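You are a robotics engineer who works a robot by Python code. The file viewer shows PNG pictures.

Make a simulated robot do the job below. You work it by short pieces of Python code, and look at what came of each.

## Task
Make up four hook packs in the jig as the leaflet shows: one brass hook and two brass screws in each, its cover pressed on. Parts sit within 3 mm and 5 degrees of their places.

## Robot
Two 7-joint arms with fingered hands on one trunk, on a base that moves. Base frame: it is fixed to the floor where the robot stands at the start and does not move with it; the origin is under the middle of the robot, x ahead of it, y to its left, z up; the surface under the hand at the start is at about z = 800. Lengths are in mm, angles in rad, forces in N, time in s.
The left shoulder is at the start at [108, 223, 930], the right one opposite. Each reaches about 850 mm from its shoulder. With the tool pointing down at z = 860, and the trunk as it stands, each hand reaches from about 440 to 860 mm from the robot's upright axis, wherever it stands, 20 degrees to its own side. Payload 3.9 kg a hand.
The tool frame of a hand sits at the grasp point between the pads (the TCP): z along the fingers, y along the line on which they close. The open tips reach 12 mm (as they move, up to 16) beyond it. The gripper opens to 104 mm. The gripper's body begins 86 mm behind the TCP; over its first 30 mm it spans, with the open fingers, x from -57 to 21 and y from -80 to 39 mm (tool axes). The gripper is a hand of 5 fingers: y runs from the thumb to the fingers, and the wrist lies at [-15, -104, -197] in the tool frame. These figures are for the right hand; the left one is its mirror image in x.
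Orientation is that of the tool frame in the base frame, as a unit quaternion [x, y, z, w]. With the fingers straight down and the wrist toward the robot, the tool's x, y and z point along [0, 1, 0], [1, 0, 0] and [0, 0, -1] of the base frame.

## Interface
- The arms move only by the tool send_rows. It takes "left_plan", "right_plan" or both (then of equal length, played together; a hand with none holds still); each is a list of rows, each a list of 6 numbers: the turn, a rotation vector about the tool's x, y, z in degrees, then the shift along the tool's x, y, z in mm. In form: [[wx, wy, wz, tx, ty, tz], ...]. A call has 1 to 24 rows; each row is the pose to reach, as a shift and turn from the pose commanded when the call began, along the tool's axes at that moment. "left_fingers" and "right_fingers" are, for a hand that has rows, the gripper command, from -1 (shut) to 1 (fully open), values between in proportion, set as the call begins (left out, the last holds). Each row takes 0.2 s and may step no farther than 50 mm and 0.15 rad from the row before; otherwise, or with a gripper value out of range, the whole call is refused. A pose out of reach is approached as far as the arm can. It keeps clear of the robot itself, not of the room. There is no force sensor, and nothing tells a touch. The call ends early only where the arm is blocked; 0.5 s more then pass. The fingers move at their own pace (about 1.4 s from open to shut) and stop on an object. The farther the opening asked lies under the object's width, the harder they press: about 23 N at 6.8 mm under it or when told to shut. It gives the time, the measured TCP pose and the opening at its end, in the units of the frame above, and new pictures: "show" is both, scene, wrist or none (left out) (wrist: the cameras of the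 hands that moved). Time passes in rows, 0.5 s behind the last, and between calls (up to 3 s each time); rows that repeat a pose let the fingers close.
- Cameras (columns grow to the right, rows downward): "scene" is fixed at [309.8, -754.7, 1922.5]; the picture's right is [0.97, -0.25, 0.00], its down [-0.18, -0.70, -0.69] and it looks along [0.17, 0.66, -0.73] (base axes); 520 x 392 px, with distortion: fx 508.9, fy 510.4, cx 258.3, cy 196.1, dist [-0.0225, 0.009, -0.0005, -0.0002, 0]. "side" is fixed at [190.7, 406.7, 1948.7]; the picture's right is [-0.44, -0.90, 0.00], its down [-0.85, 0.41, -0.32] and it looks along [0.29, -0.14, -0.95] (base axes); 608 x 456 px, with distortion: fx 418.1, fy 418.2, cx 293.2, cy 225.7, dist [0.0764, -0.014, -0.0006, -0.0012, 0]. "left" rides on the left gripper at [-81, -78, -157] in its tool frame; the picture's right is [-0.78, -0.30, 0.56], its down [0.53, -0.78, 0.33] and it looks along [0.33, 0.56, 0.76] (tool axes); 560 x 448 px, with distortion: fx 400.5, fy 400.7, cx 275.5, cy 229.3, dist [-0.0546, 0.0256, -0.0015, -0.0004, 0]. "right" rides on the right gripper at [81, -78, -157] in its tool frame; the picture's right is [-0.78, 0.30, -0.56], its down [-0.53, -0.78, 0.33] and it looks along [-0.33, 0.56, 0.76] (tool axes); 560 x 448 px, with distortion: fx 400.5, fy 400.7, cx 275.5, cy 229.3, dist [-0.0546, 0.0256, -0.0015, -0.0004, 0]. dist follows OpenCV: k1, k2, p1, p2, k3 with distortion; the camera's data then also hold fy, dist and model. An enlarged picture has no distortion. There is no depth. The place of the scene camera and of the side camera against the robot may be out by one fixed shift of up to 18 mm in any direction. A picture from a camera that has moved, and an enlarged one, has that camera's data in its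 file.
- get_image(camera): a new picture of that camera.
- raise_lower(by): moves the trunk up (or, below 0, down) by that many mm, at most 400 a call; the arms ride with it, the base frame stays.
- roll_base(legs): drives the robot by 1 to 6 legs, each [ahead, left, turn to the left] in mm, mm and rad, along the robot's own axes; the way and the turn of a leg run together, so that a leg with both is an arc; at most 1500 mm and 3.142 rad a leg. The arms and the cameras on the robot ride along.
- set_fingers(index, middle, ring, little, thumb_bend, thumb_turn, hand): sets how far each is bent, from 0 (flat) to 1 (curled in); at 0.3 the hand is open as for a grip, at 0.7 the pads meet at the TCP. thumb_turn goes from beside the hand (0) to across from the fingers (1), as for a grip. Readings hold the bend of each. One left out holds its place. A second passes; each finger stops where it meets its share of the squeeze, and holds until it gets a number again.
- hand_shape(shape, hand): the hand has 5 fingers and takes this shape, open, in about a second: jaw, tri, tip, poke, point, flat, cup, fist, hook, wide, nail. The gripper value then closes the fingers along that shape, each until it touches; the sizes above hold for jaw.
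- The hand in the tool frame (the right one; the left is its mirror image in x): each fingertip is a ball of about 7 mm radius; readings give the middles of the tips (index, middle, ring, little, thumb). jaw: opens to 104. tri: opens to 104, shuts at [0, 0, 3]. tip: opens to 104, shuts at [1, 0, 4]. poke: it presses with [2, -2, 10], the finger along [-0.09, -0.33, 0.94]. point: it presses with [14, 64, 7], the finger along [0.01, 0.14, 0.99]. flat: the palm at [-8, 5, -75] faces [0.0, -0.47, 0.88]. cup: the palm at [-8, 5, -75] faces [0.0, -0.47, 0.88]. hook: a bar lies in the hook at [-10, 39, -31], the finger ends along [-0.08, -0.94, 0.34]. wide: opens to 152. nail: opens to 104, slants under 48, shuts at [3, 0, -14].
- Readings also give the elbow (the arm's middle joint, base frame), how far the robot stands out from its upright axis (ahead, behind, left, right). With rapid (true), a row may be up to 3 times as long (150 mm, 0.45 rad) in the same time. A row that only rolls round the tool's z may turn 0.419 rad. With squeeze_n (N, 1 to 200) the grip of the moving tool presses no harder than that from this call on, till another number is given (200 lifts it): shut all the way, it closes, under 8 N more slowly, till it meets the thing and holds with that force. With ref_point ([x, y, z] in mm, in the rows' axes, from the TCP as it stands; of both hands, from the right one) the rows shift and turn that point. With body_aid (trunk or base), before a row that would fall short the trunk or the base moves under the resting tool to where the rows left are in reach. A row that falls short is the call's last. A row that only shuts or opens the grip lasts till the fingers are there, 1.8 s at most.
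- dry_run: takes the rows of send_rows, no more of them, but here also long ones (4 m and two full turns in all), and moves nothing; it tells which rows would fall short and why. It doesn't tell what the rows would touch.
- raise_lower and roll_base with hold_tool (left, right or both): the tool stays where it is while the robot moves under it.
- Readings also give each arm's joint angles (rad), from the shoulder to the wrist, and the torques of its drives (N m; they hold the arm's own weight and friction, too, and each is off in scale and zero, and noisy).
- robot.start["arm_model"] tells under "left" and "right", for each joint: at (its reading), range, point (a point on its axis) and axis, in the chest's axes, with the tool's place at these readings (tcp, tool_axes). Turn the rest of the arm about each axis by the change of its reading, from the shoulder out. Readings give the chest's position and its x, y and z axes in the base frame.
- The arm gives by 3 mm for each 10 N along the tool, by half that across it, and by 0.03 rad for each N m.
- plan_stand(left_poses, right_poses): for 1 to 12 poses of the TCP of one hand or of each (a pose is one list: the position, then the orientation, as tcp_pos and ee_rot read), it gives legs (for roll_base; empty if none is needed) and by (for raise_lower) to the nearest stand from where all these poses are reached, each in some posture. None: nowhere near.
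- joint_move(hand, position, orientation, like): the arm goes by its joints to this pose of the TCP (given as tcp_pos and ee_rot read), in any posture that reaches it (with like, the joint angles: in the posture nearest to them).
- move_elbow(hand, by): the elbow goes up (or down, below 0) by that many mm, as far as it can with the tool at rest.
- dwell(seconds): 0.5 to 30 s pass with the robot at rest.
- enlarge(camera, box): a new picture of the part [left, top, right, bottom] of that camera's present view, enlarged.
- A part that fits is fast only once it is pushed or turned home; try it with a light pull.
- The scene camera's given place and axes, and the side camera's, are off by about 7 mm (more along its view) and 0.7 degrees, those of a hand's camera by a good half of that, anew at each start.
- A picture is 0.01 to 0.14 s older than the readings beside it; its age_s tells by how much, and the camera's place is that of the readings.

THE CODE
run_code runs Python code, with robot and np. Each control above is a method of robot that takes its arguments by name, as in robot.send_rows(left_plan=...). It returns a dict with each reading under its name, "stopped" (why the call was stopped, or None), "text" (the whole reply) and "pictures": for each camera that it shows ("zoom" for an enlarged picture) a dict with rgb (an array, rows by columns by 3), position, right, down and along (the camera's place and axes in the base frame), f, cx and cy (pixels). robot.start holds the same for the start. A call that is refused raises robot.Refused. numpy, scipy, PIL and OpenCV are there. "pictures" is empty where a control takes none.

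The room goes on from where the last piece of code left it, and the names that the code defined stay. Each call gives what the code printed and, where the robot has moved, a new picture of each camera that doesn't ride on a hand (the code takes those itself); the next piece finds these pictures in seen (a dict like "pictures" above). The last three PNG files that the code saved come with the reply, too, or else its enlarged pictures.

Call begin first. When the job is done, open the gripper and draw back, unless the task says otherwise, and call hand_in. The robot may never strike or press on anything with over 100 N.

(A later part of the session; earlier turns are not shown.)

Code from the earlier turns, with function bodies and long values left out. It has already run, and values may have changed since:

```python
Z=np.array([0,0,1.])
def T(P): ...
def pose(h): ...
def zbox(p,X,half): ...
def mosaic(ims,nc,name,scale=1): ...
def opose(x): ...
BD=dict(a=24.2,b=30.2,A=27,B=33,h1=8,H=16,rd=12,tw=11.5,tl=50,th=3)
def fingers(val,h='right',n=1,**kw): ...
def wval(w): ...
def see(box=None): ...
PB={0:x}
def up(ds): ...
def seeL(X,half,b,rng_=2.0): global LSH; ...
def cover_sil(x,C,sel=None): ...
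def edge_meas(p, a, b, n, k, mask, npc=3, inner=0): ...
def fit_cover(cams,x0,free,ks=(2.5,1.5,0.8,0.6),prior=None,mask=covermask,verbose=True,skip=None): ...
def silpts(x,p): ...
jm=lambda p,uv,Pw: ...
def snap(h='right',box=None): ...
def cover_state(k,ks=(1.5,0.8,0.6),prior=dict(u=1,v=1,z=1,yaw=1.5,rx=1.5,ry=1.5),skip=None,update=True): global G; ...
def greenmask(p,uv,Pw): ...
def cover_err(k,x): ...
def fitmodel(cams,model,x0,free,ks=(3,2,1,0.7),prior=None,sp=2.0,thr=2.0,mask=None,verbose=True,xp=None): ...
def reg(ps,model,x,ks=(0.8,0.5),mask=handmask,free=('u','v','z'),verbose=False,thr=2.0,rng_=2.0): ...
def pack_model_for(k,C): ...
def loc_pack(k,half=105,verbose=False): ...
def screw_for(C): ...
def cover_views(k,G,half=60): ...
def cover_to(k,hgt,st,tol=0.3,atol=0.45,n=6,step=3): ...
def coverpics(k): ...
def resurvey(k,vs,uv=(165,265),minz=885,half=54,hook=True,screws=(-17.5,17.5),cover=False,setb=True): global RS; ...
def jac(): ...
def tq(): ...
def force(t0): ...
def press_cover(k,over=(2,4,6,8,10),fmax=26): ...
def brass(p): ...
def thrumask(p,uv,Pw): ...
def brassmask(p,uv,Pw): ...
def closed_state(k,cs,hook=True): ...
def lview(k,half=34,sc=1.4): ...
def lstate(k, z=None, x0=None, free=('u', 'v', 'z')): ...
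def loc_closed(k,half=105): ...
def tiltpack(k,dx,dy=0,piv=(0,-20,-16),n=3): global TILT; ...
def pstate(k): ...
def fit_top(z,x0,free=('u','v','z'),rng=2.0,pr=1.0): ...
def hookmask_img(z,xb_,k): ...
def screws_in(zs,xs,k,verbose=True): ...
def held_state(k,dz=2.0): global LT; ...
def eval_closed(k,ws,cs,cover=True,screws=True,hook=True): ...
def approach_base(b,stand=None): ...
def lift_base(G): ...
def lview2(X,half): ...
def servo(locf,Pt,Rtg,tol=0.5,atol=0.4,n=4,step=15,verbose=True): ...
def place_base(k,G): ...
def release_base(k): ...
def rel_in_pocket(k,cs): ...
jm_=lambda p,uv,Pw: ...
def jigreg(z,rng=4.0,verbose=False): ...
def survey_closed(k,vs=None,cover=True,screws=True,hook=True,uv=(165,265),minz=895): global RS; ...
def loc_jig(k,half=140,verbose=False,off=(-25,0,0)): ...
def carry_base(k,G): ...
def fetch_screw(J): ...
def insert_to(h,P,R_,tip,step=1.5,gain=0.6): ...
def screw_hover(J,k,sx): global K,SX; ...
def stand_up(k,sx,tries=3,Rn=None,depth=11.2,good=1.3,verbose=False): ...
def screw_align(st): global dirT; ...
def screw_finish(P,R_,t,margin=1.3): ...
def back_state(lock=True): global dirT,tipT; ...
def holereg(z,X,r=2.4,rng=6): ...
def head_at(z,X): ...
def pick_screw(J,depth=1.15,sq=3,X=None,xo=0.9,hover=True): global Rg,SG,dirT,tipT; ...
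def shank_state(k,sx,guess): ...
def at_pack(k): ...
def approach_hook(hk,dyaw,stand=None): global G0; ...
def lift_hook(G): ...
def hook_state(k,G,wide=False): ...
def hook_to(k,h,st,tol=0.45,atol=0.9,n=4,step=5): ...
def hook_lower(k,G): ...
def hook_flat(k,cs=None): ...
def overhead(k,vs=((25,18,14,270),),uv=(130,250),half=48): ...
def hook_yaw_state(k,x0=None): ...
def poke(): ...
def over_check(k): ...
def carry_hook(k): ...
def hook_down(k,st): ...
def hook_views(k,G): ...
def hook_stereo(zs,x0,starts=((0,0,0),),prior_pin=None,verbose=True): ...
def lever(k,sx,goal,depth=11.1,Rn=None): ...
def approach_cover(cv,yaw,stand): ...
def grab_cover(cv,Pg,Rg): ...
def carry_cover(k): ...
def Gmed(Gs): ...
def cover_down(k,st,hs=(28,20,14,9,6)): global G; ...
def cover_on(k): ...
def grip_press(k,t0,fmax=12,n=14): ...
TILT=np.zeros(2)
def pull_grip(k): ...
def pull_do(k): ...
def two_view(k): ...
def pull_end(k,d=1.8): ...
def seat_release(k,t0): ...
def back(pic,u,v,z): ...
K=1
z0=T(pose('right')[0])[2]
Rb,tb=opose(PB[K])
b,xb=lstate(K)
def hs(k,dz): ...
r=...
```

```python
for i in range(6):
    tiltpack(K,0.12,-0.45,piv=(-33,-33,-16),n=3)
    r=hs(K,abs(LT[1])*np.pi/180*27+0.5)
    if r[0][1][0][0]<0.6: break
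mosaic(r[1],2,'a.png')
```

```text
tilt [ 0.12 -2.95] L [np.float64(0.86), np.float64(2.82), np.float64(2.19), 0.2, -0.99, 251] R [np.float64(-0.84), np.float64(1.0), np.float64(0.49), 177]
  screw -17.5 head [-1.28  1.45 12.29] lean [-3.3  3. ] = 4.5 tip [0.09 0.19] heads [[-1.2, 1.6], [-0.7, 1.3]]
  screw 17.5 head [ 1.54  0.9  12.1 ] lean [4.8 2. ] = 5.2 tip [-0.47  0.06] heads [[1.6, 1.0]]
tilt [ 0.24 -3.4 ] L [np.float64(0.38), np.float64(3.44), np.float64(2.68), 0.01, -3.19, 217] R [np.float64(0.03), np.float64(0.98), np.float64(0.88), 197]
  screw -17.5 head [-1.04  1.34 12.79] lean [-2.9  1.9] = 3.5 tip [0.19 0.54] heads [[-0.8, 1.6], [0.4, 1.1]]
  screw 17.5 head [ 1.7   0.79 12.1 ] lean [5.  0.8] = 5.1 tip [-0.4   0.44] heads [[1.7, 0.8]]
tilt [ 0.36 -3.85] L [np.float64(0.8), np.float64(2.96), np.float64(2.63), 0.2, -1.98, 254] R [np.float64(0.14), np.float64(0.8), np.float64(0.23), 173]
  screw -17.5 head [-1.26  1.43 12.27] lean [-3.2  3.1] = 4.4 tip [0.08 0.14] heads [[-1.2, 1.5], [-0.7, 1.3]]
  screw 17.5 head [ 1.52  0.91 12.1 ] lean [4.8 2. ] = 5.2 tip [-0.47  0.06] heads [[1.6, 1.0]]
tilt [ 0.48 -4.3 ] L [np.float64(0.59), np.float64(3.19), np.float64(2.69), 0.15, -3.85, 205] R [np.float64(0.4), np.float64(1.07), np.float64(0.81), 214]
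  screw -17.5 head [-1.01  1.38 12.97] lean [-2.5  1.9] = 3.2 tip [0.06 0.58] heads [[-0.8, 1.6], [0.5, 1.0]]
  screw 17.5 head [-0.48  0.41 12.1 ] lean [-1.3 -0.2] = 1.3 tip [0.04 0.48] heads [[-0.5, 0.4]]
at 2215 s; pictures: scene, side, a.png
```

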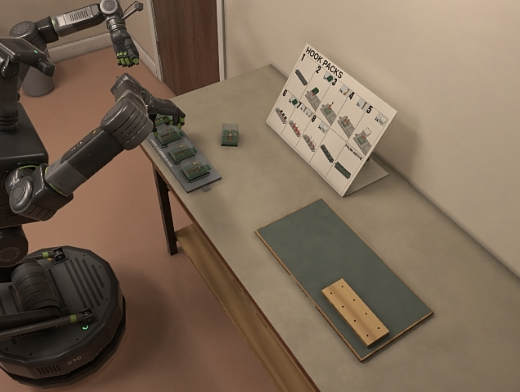

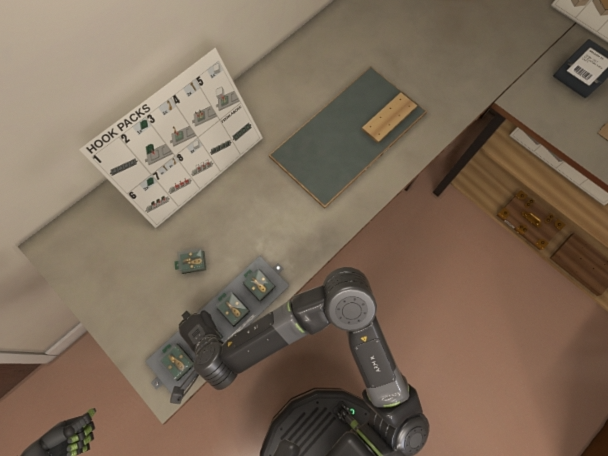

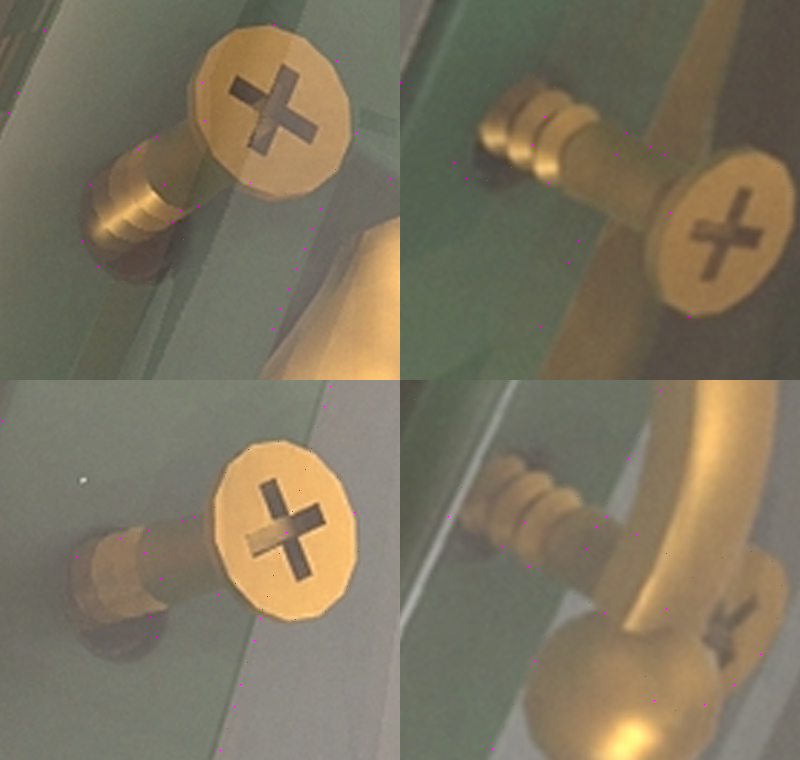

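```python
for i in range(4):
    tiltpack(K,-0.12,0.45,piv=(-33,-33,-16),n=4)
TILT0=TILT.copy(); TILT[:]=[0,-1]; r=hs(K,0.8); TILT[:]=TILT0
for i in range(3):
    tiltpack(K,0,0.4,piv=(-27,0,-16),n=4)
TILT0=TILT.copy(); TILT[:]=[0,0]; r=hs(K,0.3); TILT[:]=TILT0; print(TILT)
mosaic(r[1],2,'a.png')
```

```text
tilt [ 0. -1.] L [np.float64(0.67), np.float64(2.29), np.float64(1.96), 0.01, -0.93, 262] R [np.float64(0.49), np.float64(1.04), np.float64(1.01), 170]
  screw -17.5 head [-1.24  1.46 12.25] lean [-3.2  2.8] = 4.3 tip [0.09 0.27] heads [[-1.2, 1.5], [-0.8, 1.3]]
  screw 17.5 head [-0.65  0.56 12.1 ] lean [-0.8  1. ] = 1.3 tip [-0.32  0.13] heads [[-0.6, 0.6]]
tilt [0. 0.] L [np.float64(0.61), np.float64(1.59), np.float64(1.62), -0.18, 0.13, 274] R [np.float64(0.02), np.float64(0.44), np.float64(0.29), 165]
  screw -17.5 head [-1.26  1.44 12.27] lean [-3.3  2.7] = 4.3 tip [0.14 0.32] heads [[-1.2, 1.5], [-0.7, 1.3]]
  screw 17.5 head [-0.49  0.66 12.1 ] lean [-0.2  1.3] = 1.3 tip [-0.42  0.11] heads [[-0.4, 0.7]]
[ 0.  -1.3]
at 2224 s; pictures: scene, side, a.png
```

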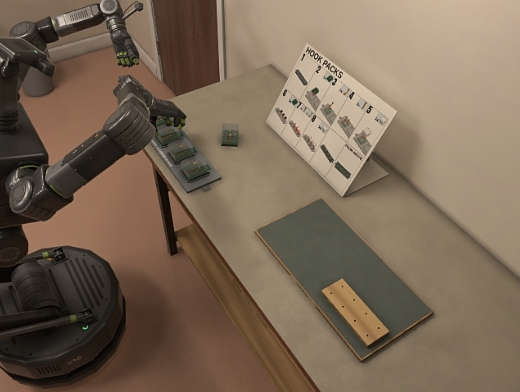

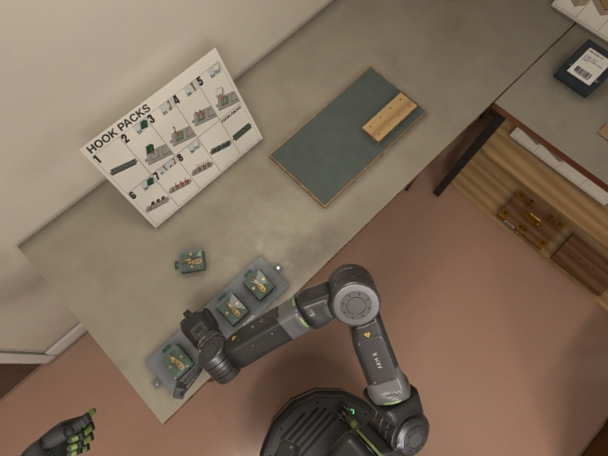

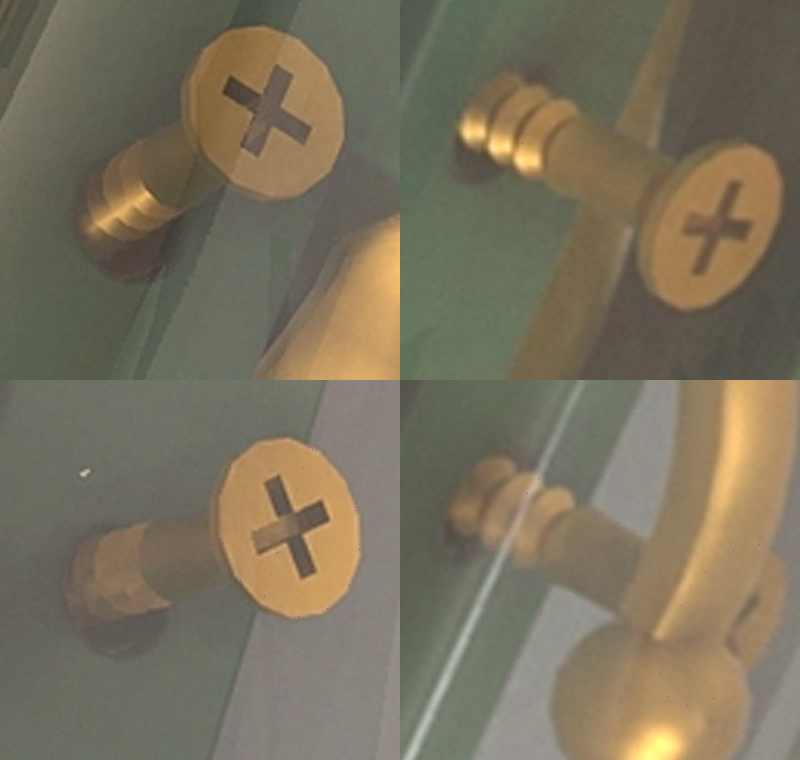

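```python
TILT[:]=0
def hs2(k):
    T0=TILT.copy(); TILT[:]=LT; r=held_state(k,0.3+np.hypot(*LT)*0.7); TILT[:]=T0; print('   cmd',TILT.round(2)); return r
LT=np.zeros(2)
for i in range(6):
    tiltpack(K,0.65*0.3,0.76*0.3,piv=(27,-33,-16),n=3)
    r=hs2(K)
    if np.hypot(*r[0][0][1])<2.2 or r[0][1][0][0]>0.6: break
mosaic(r[1],2,'a.png')
```

```text
tilt [0. 0.] L [np.float64(0.72), np.float64(1.98), np.float64(1.76), -0.1, -0.04, 272] R [np.float64(-0.19), np.float64(0.73), np.float64(0.55), 191]
  screw -17.5 head [-1.19  1.4  12.22] lean [-3.4  2.8] = 4.4 tip [0.22 0.24] heads [[-1.1, 1.5], [-0.7, 1.3]]
  screw 17.5 head [-0.49  0.59 12.1 ] lean [0.1 1.1] = 1.1 tip [-0.51  0.11] heads [[-0.4, 0.6]]
   cmd [0.2  0.23]
tilt [-0.1  -0.04] L [np.float64(0.7), np.float64(1.75), np.float64(1.68), 0.15, -0.09, 272] R [np.float64(-0.27), np.float64(0.65), np.float64(1.1), 212]
  screw -17.5 head [-1.22  1.43 12.25] lean [-3.2  2.8] = 4.2 tip [0.12 0.25] heads [[-1.1, 1.5], [-0.7, 1.3]]
  screw 17.5 head [-0.49  0.47 12.1 ] lean [-0.1  0.9] = 0.9 tip [-0.47  0.11] heads [[-0.5, 0.5]]
   cmd [0.39 0.46]
tilt [ 0.15 -0.09] L [np.float64(0.57), np.float64(1.09), np.float64(1.92), 0.26, 0.68, 260] R [np.float64(0.24), np.float64(-0.04), np.float64(1.73), 215]
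  screw -17.5 head [-1.18  1.42 12.22] lean [-3.3  2.7] = 4.3 tip [0.22 0.3 ] heads [[-1.1, 1.5], [-0.6, 1.3]]
  screw 17.5 head [ 1.55  0.72 12.1 ] lean [5.  0.9] = 5.1 tip [-0.54  0.34] heads [[1.6, 0.8]]
   cmd [0.58 0.68]
at 2227 s; pictures: scene, side, a.png
```

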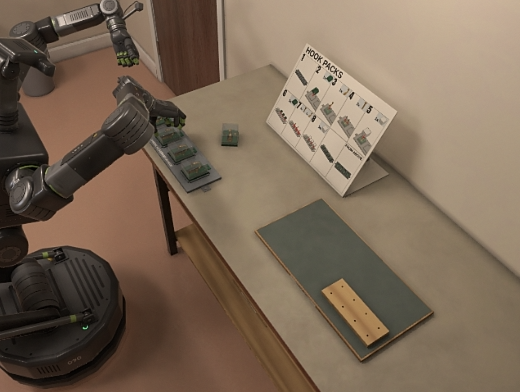

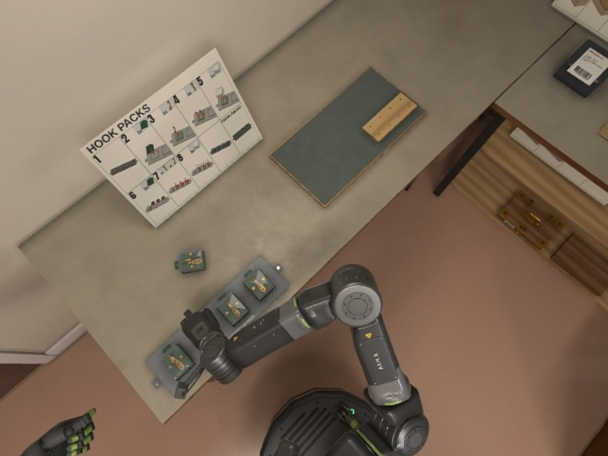

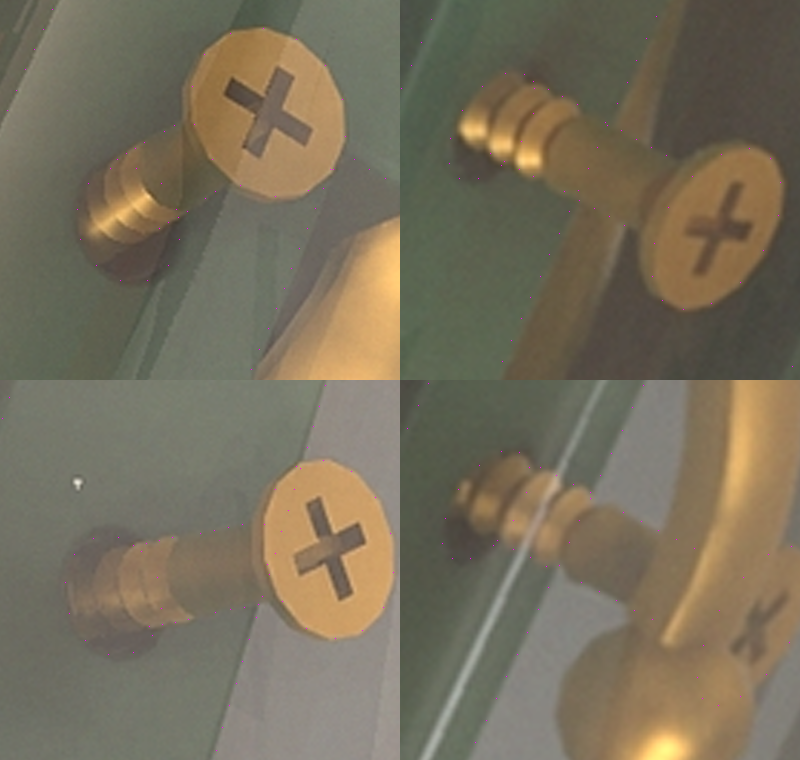

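```python
for i in range(8):
    tiltpack(K,0.75*0.35,0.66*0.35,piv=(24,-30,-16),n=3)
    r=hs2(K)
    if r[0][0][0][0]>-0.5 or r[0][0][0][1]<0.7: break
mosaic(r[1],2,'a.png')
```

```text
tilt [0.26 0.68] L [np.float64(0.64), np.float64(1.4), np.float64(1.89), 0.29, 0.44, 276] R [np.float64(-0.02), np.float64(0.53), np.float64(1.11), 218]
  screw -17.5 head [-1.13  1.4  12.18] lean [-3.2  2.7] = 4.2 tip [0.22 0.29] heads [[-1.1, 1.4], [-0.7, 1.3]]
  screw 17.5 head [ 1.56  0.72 12.1 ] lean [5.  1.1] = 5.1 tip [-0.53  0.28] heads [[1.6, 0.8]]
   cmd [0.85 0.91]
tilt [0.29 0.44] L [np.float64(0.39), np.float64(1.42), np.float64(2.09), 0.69, 0.62, 274] R [np.float64(-0.15), np.float64(0.32), np.float64(0.96), 216]
  screw -17.5 head [-1.21  1.39 12.21] lean [-3.5  2.5] = 4.3 tip [0.27 0.34] heads [[-1.2, 1.4], [-0.6, 1.2]]
  screw 17.5 head [ 1.52  0.82 12.1 ] lean [5.  1.2] = 5.1 tip [-0.56  0.34] heads [[1.6, 0.9]]
   cmd [1.11 1.15]
tilt [0.69 0.62] L [np.float64(0.41), np.float64(1.22), np.float64(2.5), 1.36, 0.46, 280] R [np.float64(0.15), np.float64(-0.32), np.float64(0.75), 208]
  screw -17.5 head [ 0.85 -0.78 12.36] lean [ 1.8 -2.3] = 2.9 tip [0.09 0.17] heads [[1.0, -0.6], [1.3, -0.9]]
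  screw 17.5 head [ 1.55  0.72 12.1 ] lean [4.7 1.1] = 4.8 tip [-0.41  0.27] heads [[1.6, 0.8]]
   cmd [1.37 1.38]
at 2230 s; pictures: scene, side, a.png
```

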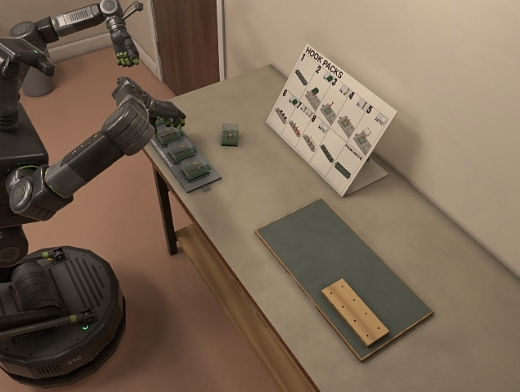

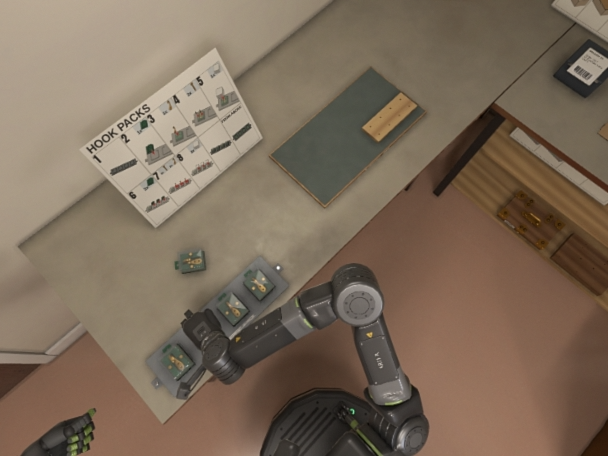

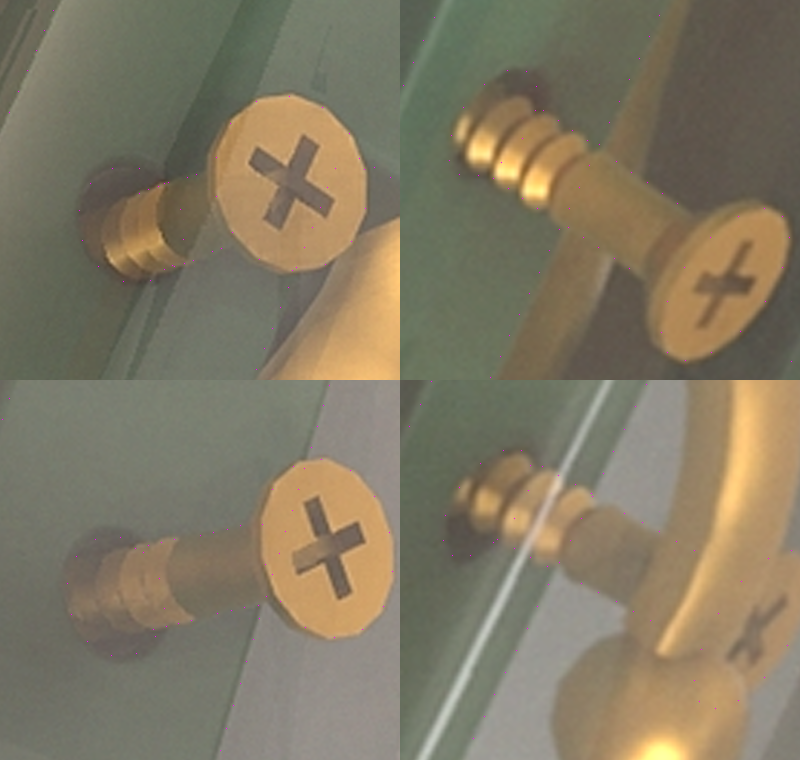

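```python
for i in range(5):
    tiltpack(K,-0.27,-0.26,piv=(24,-30,-16),n=3)
    r=hs2(K)
mosaic(r[1],2,'a.png')
```

```text
tilt [1.36 0.46] L [np.float64(0.47), np.float64(1.22), np.float64(2.15), 0.72, 0.5, 274] R [np.float64(-0.06), np.float64(0.03), np.float64(1.43), 209]
  screw -17.5 head [ 0.96 -0.96 12.24] lean [ 1.6 -3. ] = 3.4 tip [0.3  0.29] heads [[1.0, -0.9], [1.2, -1.0]]
  screw 17.5 head [ 1.55  0.75 12.1 ] lean [4.9 0.9] = 5.0 tip [-0.5   0.36] heads [[1.6, 0.8]]
   cmd [1.1  1.12]
tilt [0.72 0.5 ] L [np.float64(0.53), np.float64(1.35), np.float64(2.19), 0.72, 0.49, 258] R [np.float64(-0.08), np.float64(0.03), np.float64(1.48), 203]
  screw -17.5 head [ 0.95 -0.97 12.24] lean [ 1.6 -3. ] = 3.4 tip [0.29 0.28] heads [[1.0, -0.9], [1.2, -1.0]]
  screw 17.5 head [ 1.54  0.74 12.1 ] lean [4.8 1.1] = 4.9 tip [-0.46  0.3 ] heads [[1.6, 0.8]]
   cmd [0.83 0.86]
tilt [0.72 0.49] L [np.float64(0.72), np.float64(1.16), np.float64(1.76), 0.11, 0.17, 279] R [np.float64(-0.62), np.float64(-0.85), np.float64(1.12), 203]
  screw -17.5 head [ 0.93 -0.79 12.28] lean [ 1.7 -2.4] = 2.9 tip [0.23 0.21] heads [[1.0, -0.7], [1.3, -0.9]]
  screw 17.5 head [ 1.55  0.82 12.1 ] lean [4.6 1.5] = 4.9 tip [-0.39  0.19] heads [[1.6, 0.9]]
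   cmd [0.56 0.6 ]
tilt [0.11 0.17] L [np.float64(0.67), np.float64(1.15), np.float64(1.6), 0.04, -0.02, 257] R [np.float64(-0.59), np.float64(-0.75), np.float64(1.04), 205]
  screw -17.5 head [ 0.92 -0.96 12.26] lean [ 1.5 -2.9] = 3.3 tip [0.27 0.26] heads [[1.0, -0.9], [1.2, -1.0]]
  screw 17.5 head [ 1.54  0.8  12.1 ] lean [4.4 1.4] = 4.6 tip [-0.28  0.22] heads [[1.6, 0.9]]
   cmd [0.29 0.34]
tilt [ 0.04 -0.02] L [np.float64(0.73), np.float64(1.34), np.float64(1.78), -0.02, -0.04, 263] R [np.float64(-0.87), np.float64(-0.04), np.float64(0.89), 206]
  screw -17.5 head [ 0.94 -0.98 12.24] lean [ 1.5 -2.9] = 3.3 tip [0.29 0.23] heads [[1.0, -0.9], [1.2, -1.0]]
  screw 17.5 head [ 1.53  0.82 12.1 ] lean [4.7 1.5] = 5.0 tip [-0.44  0.18] heads [[1.6, 0.9]]
   cmd [0.02 0.08]
at 2236 s; pictures: scene, side, a.png
```

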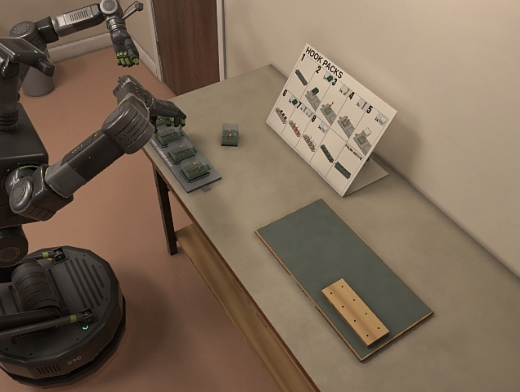

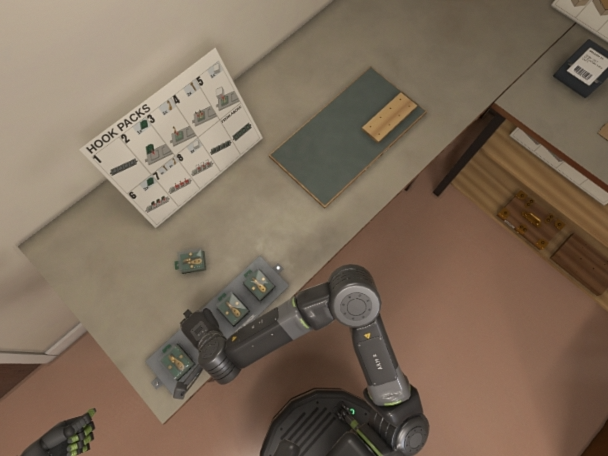

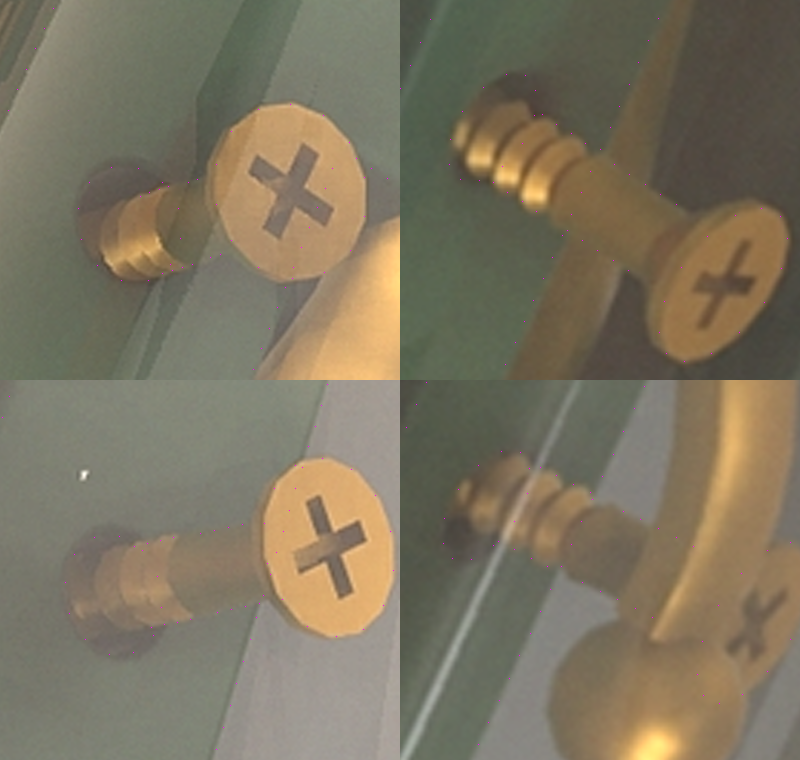

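```python
for i in range(12):
    tiltpack(K,0.1 if TILT[0]<0.65 else 0,-0.4,piv=(-29,-33,-16),n=3)
    if i<2: continue
    r=hs2(K)
    if r[0][1][0][0]<0.6: break
mosaic(r[1],2,'a.png')
```

```text
tilt [-0.02 -0.04] L [np.float64(0.64), np.float64(2.34), np.float64(1.89), 0.17, -0.79, 271] R [np.float64(-0.19), np.float64(1.36), np.float64(0.44), 178]
  screw -17.5 head [-1.17 -0.92 12.22] lean [-3.2 -2.6] = 4.1 tip [0.16 0.16] heads [[-1.1, -0.8], [-0.8, -1.0]]
  screw 17.5 head [ 1.52  0.91 12.1 ] lean [4.8 1.7] = 5.1 tip [-0.47  0.18] heads [[1.6, 1.0]]
   cmd [ 0.32 -1.12]
tilt [ 0.17 -0.79] L [np.float64(-0.04), np.float64(2.53), np.float64(2.12), 0.04, -0.83, 254] R [np.float64(-1.58), np.float64(1.35), np.float64(0.64), 210]
  screw -17.5 head [-1.2  -0.98 12.21] lean [-3.4 -2.7] = 4.3 tip [0.22 0.14] heads [[-1.1, -0.9], [-0.8, -1.0]]
  screw 17.5 head [ 1.48  0.91 12.1 ] lean [4.7 1.8] = 5.1 tip [-0.49  0.14] heads [[1.6, 1.0]]
   cmd [ 0.42 -1.52]
tilt [ 0.04 -0.83] L [np.float64(0.69), np.float64(2.44), np.float64(2.03), 0.2, -0.52, 272] R [np.float64(-0.22), np.float64(1.02), np.float64(0.91), 198]
  screw -17.5 head [-1.19 -0.97 12.22] lean [-3.2 -2.6] = 4.1 tip [0.15 0.1 ] heads [[-1.1, -0.9], [-0.8, -1.0]]
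  screw 17.5 head [ 1.48  0.89 12.1 ] lean [4.6 1.8] = 4.9 tip [-0.44  0.14] heads [[1.6, 1.0]]
   cmd [ 0.52 -1.92]
tilt [ 0.2  -0.52] L [np.float64(0.5), np.float64(2.39), np.float64(2.4), 0.18, -2.57, 249] R [np.float64(-0.55), np.float64(1.33), np.float64(0.72), 157]
  screw -17.5 head [-1.23 -0.91 12.25] lean [-3.2 -2.5] = 4.1 tip [0.13 0.15] heads [[-1.2, -0.8], [-0.8, -1.0]]
  screw 17.5 head [-0.69  0.58 12.1 ] lean [-1.   1.1] = 1.5 tip [-0.26  0.13] heads [[-0.7, 0.6]]
   cmd [ 0.62 -2.32]
at 2243 s; pictures: scene, side, a.png
```

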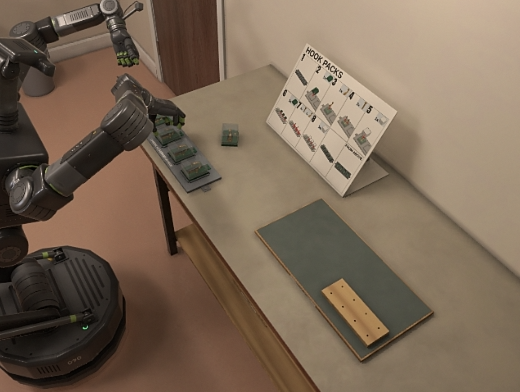

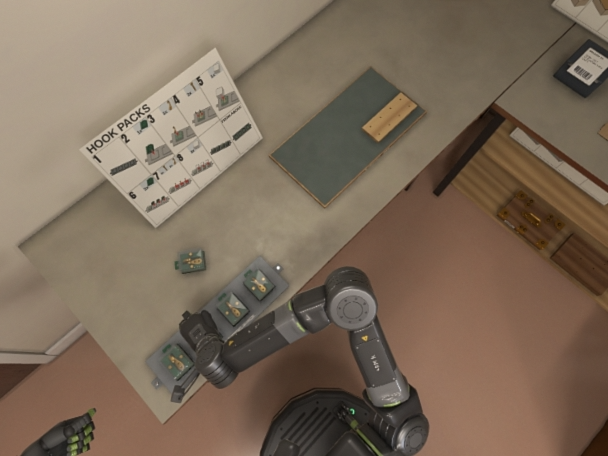

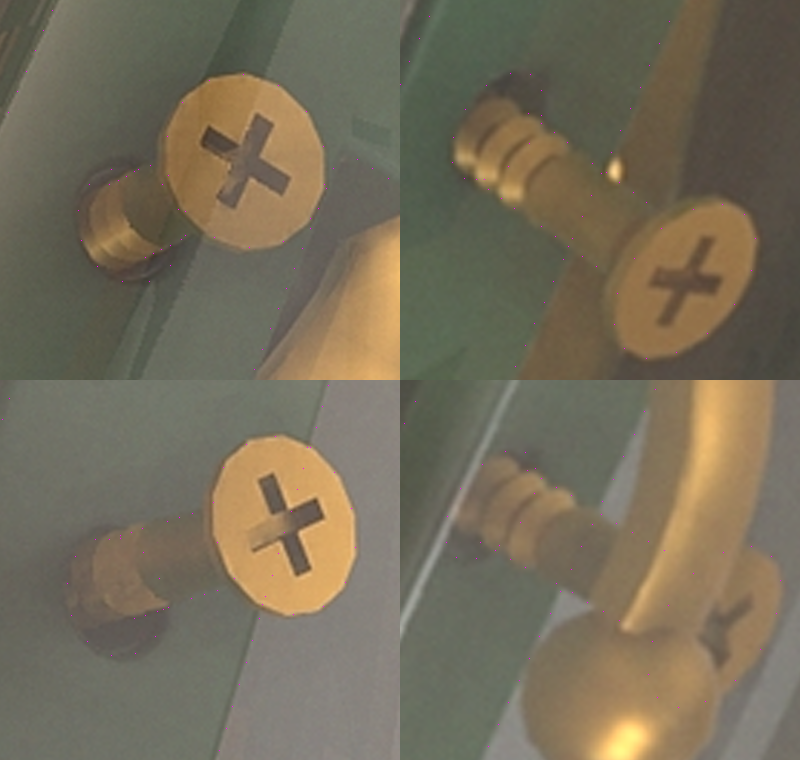

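```python
for i in range(6):
    tiltpack(K,-0.1,0.35,piv=(-29,-33,-16),n=5)
    if i in(1,3,5): r=hs2(K)
mosaic(r[1],2,'a.png')
```

```text
tilt [ 0.18 -2.57] L [np.float64(1.76), np.float64(-0.87), np.float64(4.6), 0.36, -1.99, 118] R [np.float64(0.26), np.float64(1.08), np.float64(1.52), 213]
  screw -17.5 head [-2.54 -2.41 12.31] lean [-12.3 -13.2] = 18.4 tip [2.63 3.12] heads [[-0.9, -0.8], [-3.3, -3.2]]
  screw 17.5 head [-0.57  0.42 12.1 ] lean [ 0.1 -0.2] = 0.3 tip [-0.63  0.51] heads [[-0.5, 0.5]]
   cmd [ 0.42 -1.62]
tilt [ 0.36 -1.99] L [np.float64(1.8), np.float64(-1.76), np.float64(4.35), 0.19, -1.34, 112] R [np.float64(-0.03), np.float64(1.06), np.float64(0.45), 204]
  screw -17.5 head [-1.29 -1.14 12.17] lean [1.8 3.2] = 3.7 tip [-2.04 -2.5 ] heads [[-1.0, -0.7], [-2.6, -2.6]]
  screw 17.5 head [-0.6   0.45 12.1 ] lean [0.1 0.1] = 0.2 tip [-0.62  0.39] heads [[-0.6, 0.5]]
   cmd [ 0.22 -0.92]
tilt [ 0.19 -1.34] L [np.float64(0.68), np.float64(2.09), np.float64(1.67), -0.06, -0.12, 276] R [np.float64(0.11), np.float64(0.96), np.float64(-0.53), 160]
  screw -17.5 head [-1.18 -0.94 12.23] lean [-3.2 -2.7] = 4.1 tip [0.15 0.17] heads [[-1.1, -0.9], [-0.7, -1.0]]
  screw 17.5 head [-0.49  0.55 12.1 ] lean [-0.2  0.9] = 1.0 tip [-0.39  0.16] heads [[-0.4, 0.6]]
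   cmd [ 0.02 -0.22]
at 2252 s; pictures: scene, side, a.png
```

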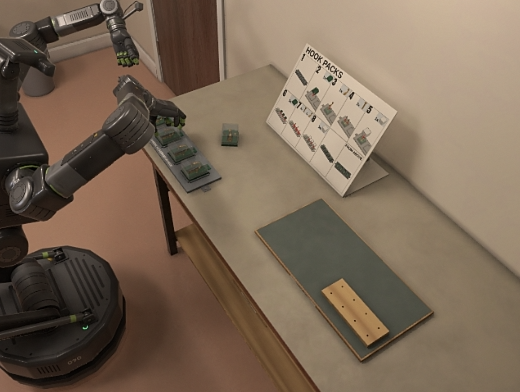

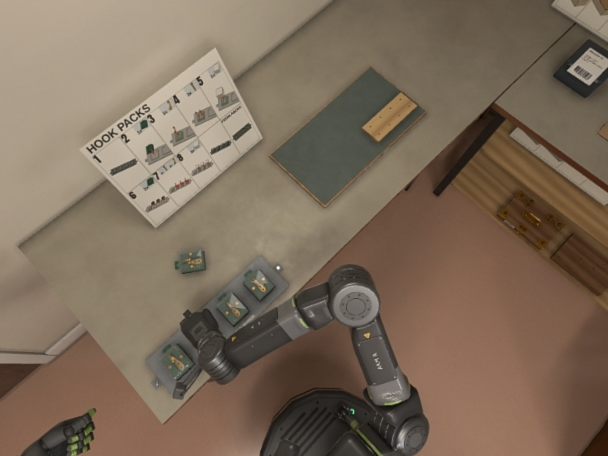

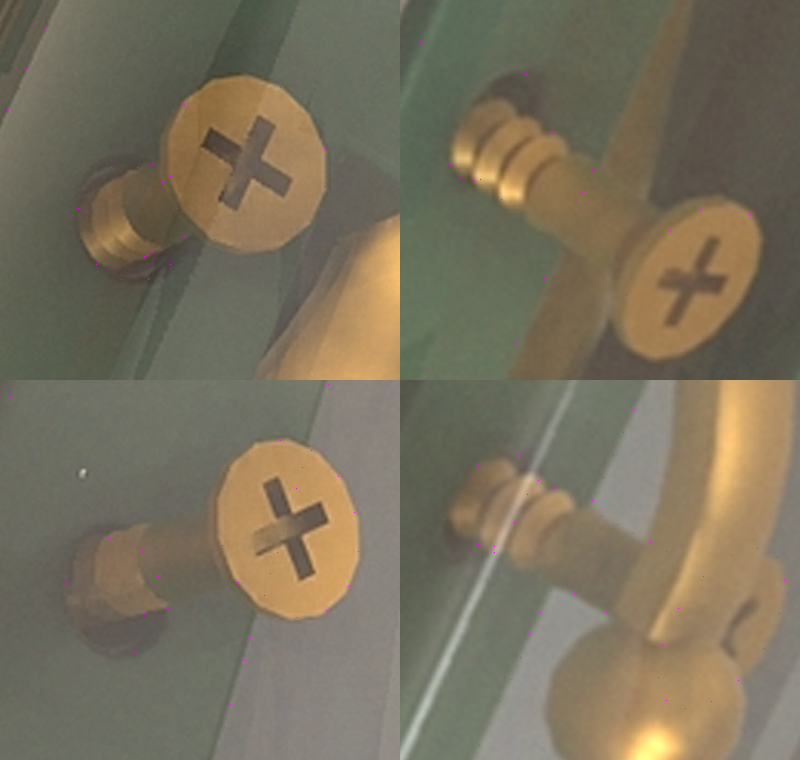

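```python
up((-0.15,-0.3,-0.3))
fingers(wval(61.5),n=3,squeeze_n=3); fingers(wval(66),n=4,squeeze_n=3); fingers(wval(80),n=4)
up((2,5,10,18,30,45,60))
PBold={k:dict(PB[k]) for k in PB}
r=survey_closed(K); mosaic(r[:3],3,'a.png'); print(PB[K])
```

```text
base in pocket [-0.55  0.76  0.  ] yaw 0.02 tilt 0.09 -0.05 [228, 310, 201]
hook off [-1.01 -0.78 -0.16] [ 0.7 -0.3  0.3]
  screw -17.5 head [-1.13 -1.12 12.23] lean [-3.4 -2.9] = 4.4 tip [0.29 0.08] heads [[-1.1, -1.1], [-1.1, -0.8], [-1.3, -1.1]]
  screw 17.5 head [-0.52  0.34 12.28] lean [-0.5  0.1] = 0.5 tip [-0.32  0.31] heads [[-0.4, 0.4], [-0.4, 0.7], [-0.7, 0.3]]
cover (array([-0.042, -0.197, -7.662]), array([-0.369,  0.041,  0.124])) (42, 0.10038017556600257, 1)
{'u': np.float64(515.1086583106675), 'v': np.float64(438.3303505325483), 'z': np.float64(825.9944310886116), 'yaw': 0.3960379890869767}
at 2264 s; pictures: scene, side, a.png
```

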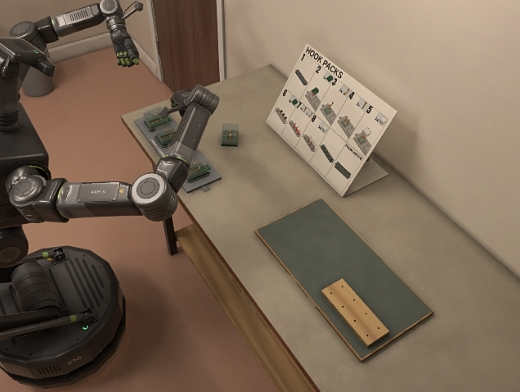

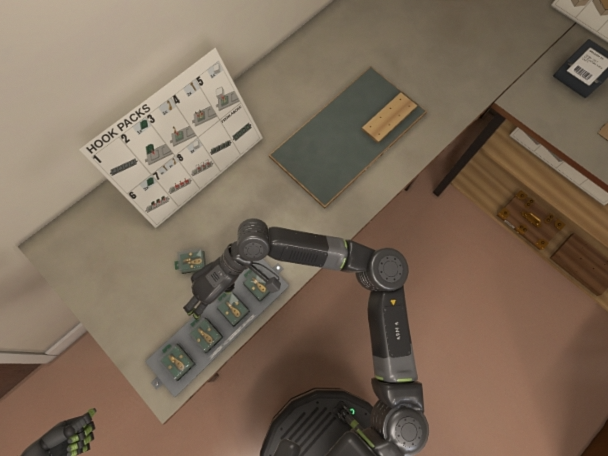

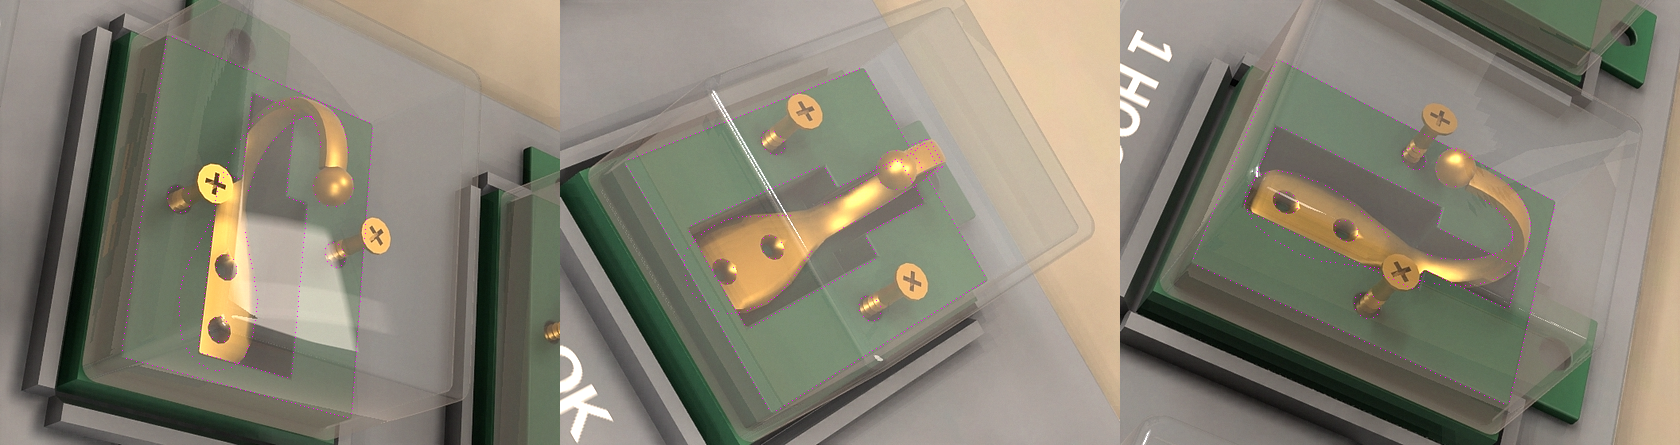

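```python
def track(k,verbose=True):
    global XL,XR
    Rb,tb=opose(PB[k]); zl=lview(k); p=see(); zr=see(zbox(p,tb+Z*5,50))
    c=[fit_top(zl,dict(XL,ry=XL.get('ry',0)+d,z=XL['z']+dz),('u','v','z','rx','ry')) for d,dz in((0,0),(1,0.5),(-1,0.5))]
    XL=max(c,key=lambda x:x['_n'])
    XR=fit_top(zr,dict(XR,rx=XL['rx'],ry=XL['ry']),('u','v','z'),rng=3)
    res,ims=screws_in([zr,zl],[XR,XL],k,verbose=False)
    print('cmd',TILT.round(2),'L',[round(float(XL[a]-PB[k].get(a,0)),2) for a in('u','v','z','rx','ry','_n')],'| heads',[q[0][:2].round(2).tolist() for q in res],'lean',[q[1].round(1).tolist() for q in res])
    return res,ims
a=pull_grip(K); Rb,tb=opose(PB[K]); seeL(tb+Z*8,42,PB[K],rng_=5)
fingers(wval(61.5),n=6,squeeze_n=3); fingers(wval(61.5),n=3,squeeze_n=12)
TILT[:]=0; XL=dict(PB[K],rx=0,ry=0); XR=dict(XL)
r=track(K)
up(list(np.linspace(0,2.0,9)[1:])+[2,2]); r=track(K)
mosaic(r[1],2,'a.png')
```

```text
shift [ 0.341 -0.234 -0.281]
servo it 1 err [ 0.317 -0.023  0.277] [ 0.127  0.207 -0.089] shift [ 0.647 -0.272  0.434]
err [0.025 0.317 0.277]
base {'u': np.float64(0.48), 'v': np.float64(1.32), 'z': np.float64(1.33)} 282 heads [[-0.75, -1.03], [-0.22, 0.32]]
cmd [0. 0.] L [0.5, 1.5, 1.15, -0.05, -0.19, 272.0] | heads [[-1.09, -0.96], [-0.45, 0.53]] lean [[-3.0, -2.7], [-0.1, 0.5]]
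cmd [0. 0.] L [0.84, 1.73, 2.16, -0.92, -0.22, 266.0] | heads [[-1.08, -0.95], [-0.44, 0.72]] lean [[-3.1, -2.7], [-0.3, 1.1]]
at 2279 s; pictures: scene, side, a.png
```

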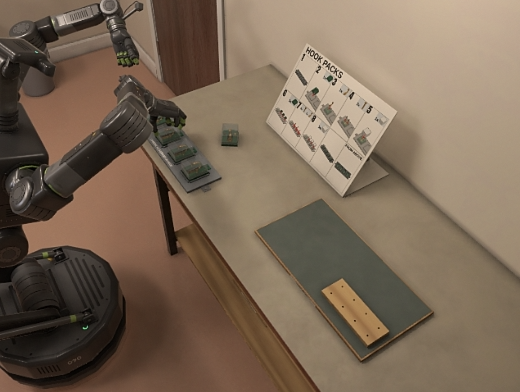

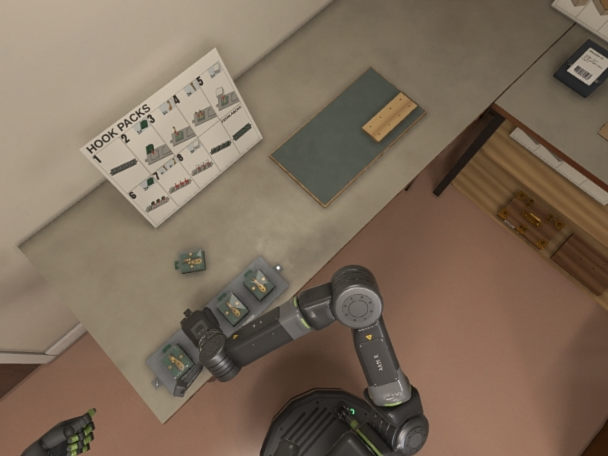

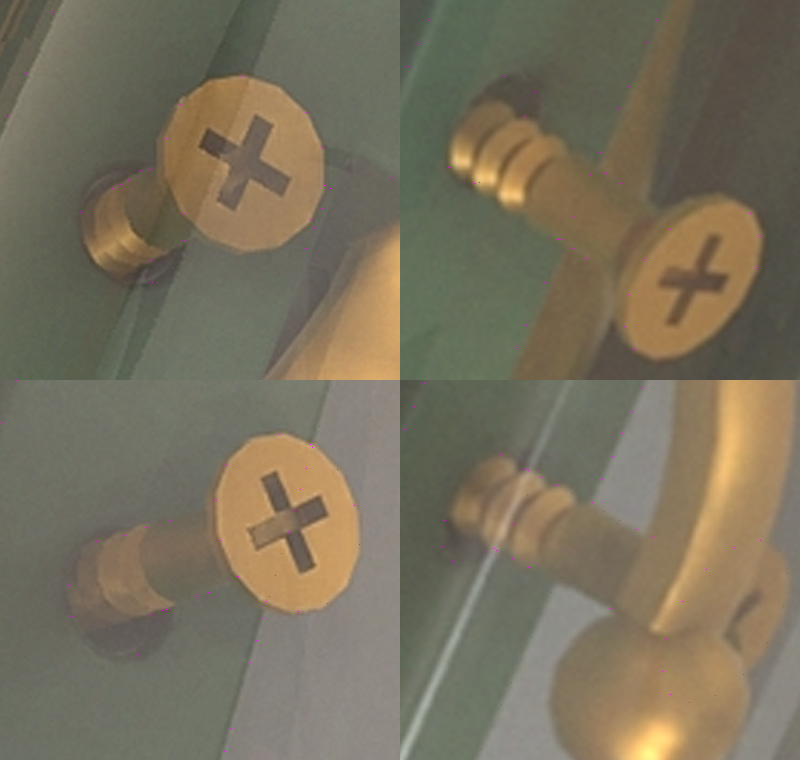

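```python
for i in range(8):
    tiltpack(K,0,0.25,piv=(27,0,-16),n=4)
    r=track(K)
    if r[0][0][0][0]>-0.5 or r[0][1][0][0]>0.9: break
mosaic(r[1],2,'a.png')
```

```text
cmd [0.   0.25] L [0.97, 2.26, 2.54, -0.93, -0.38, 267.0] | heads [[-1.09, -0.98], [-0.53, 0.96]] lean [[-3.1, -2.6], [-0.5, 1.8]]
cmd [0.  0.5] L [1.05, 2.39, 3.26, -0.82, 0.3, 265.0] | heads [[-1.14, -0.89], [1.49, 0.91]] lean [[-3.0, -2.4], [4.6, 1.6]]
at 2281 s; pictures: scene, side, a.png
```

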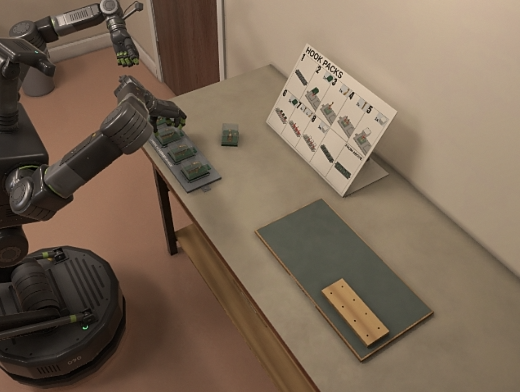

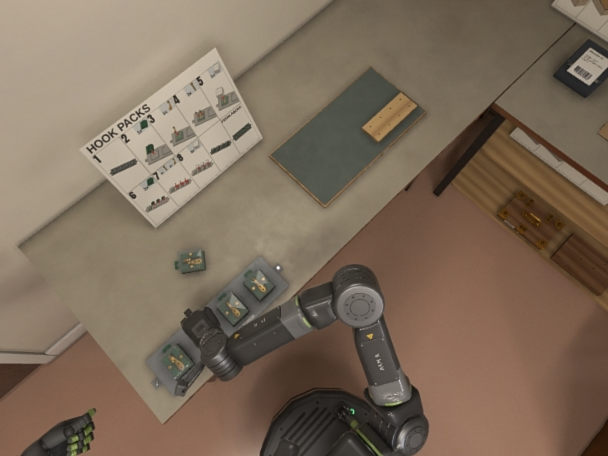

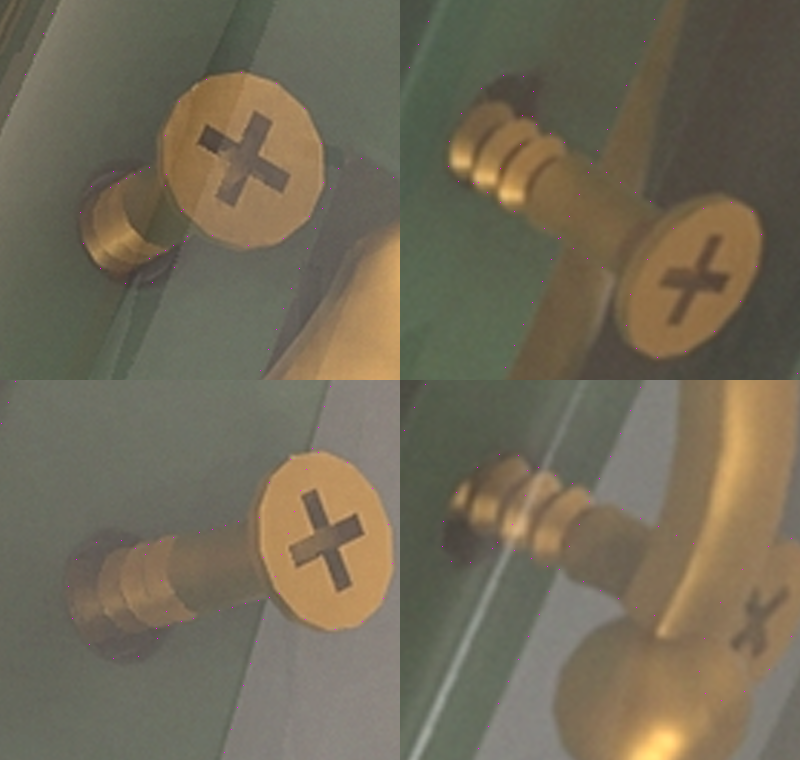

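```python
for i in range(10):
    tiltpack(K,0.1 if XL['rx']<-0.75 else 0,0.25,piv=(5,0,-16),n=4)
    r=track(K)
    if r[0][0][0][0]>-0.5: break
mosaic(r[1],2,'a.png')
```

```text
cmd [0.1  0.75] L [0.98, 2.15, 2.98, -0.64, -0.13, 251.0] | heads [[-1.15, -0.86], [1.52, 0.92]] lean [[-2.9, -2.3], [4.6, 1.4]]
cmd [0.1 1. ] L [1.09, 2.33, 3.1, -0.52, 0.43, 277.0] | heads [[-1.2, -0.9], [1.47, 0.9]] lean [[-3.0, -2.5], [4.7, 0.7]]
cmd [0.1  1.25] L [1.1, 2.27, 2.8, -0.76, 0.27, 281.0] | heads [[-1.13, -0.88], [1.51, 0.86]] lean [[-2.9, -2.4], [4.9, 1.2]]
cmd [0.2 1.5] L [1.07, 1.79, 3.38, -0.69, 0.5, 271.0] | heads [[1.0, 1.42], [1.49, 0.86]] lean [[1.8, 2.8], [4.7, 1.4]]
at 2287 s; pictures: scene, side, a.png
```

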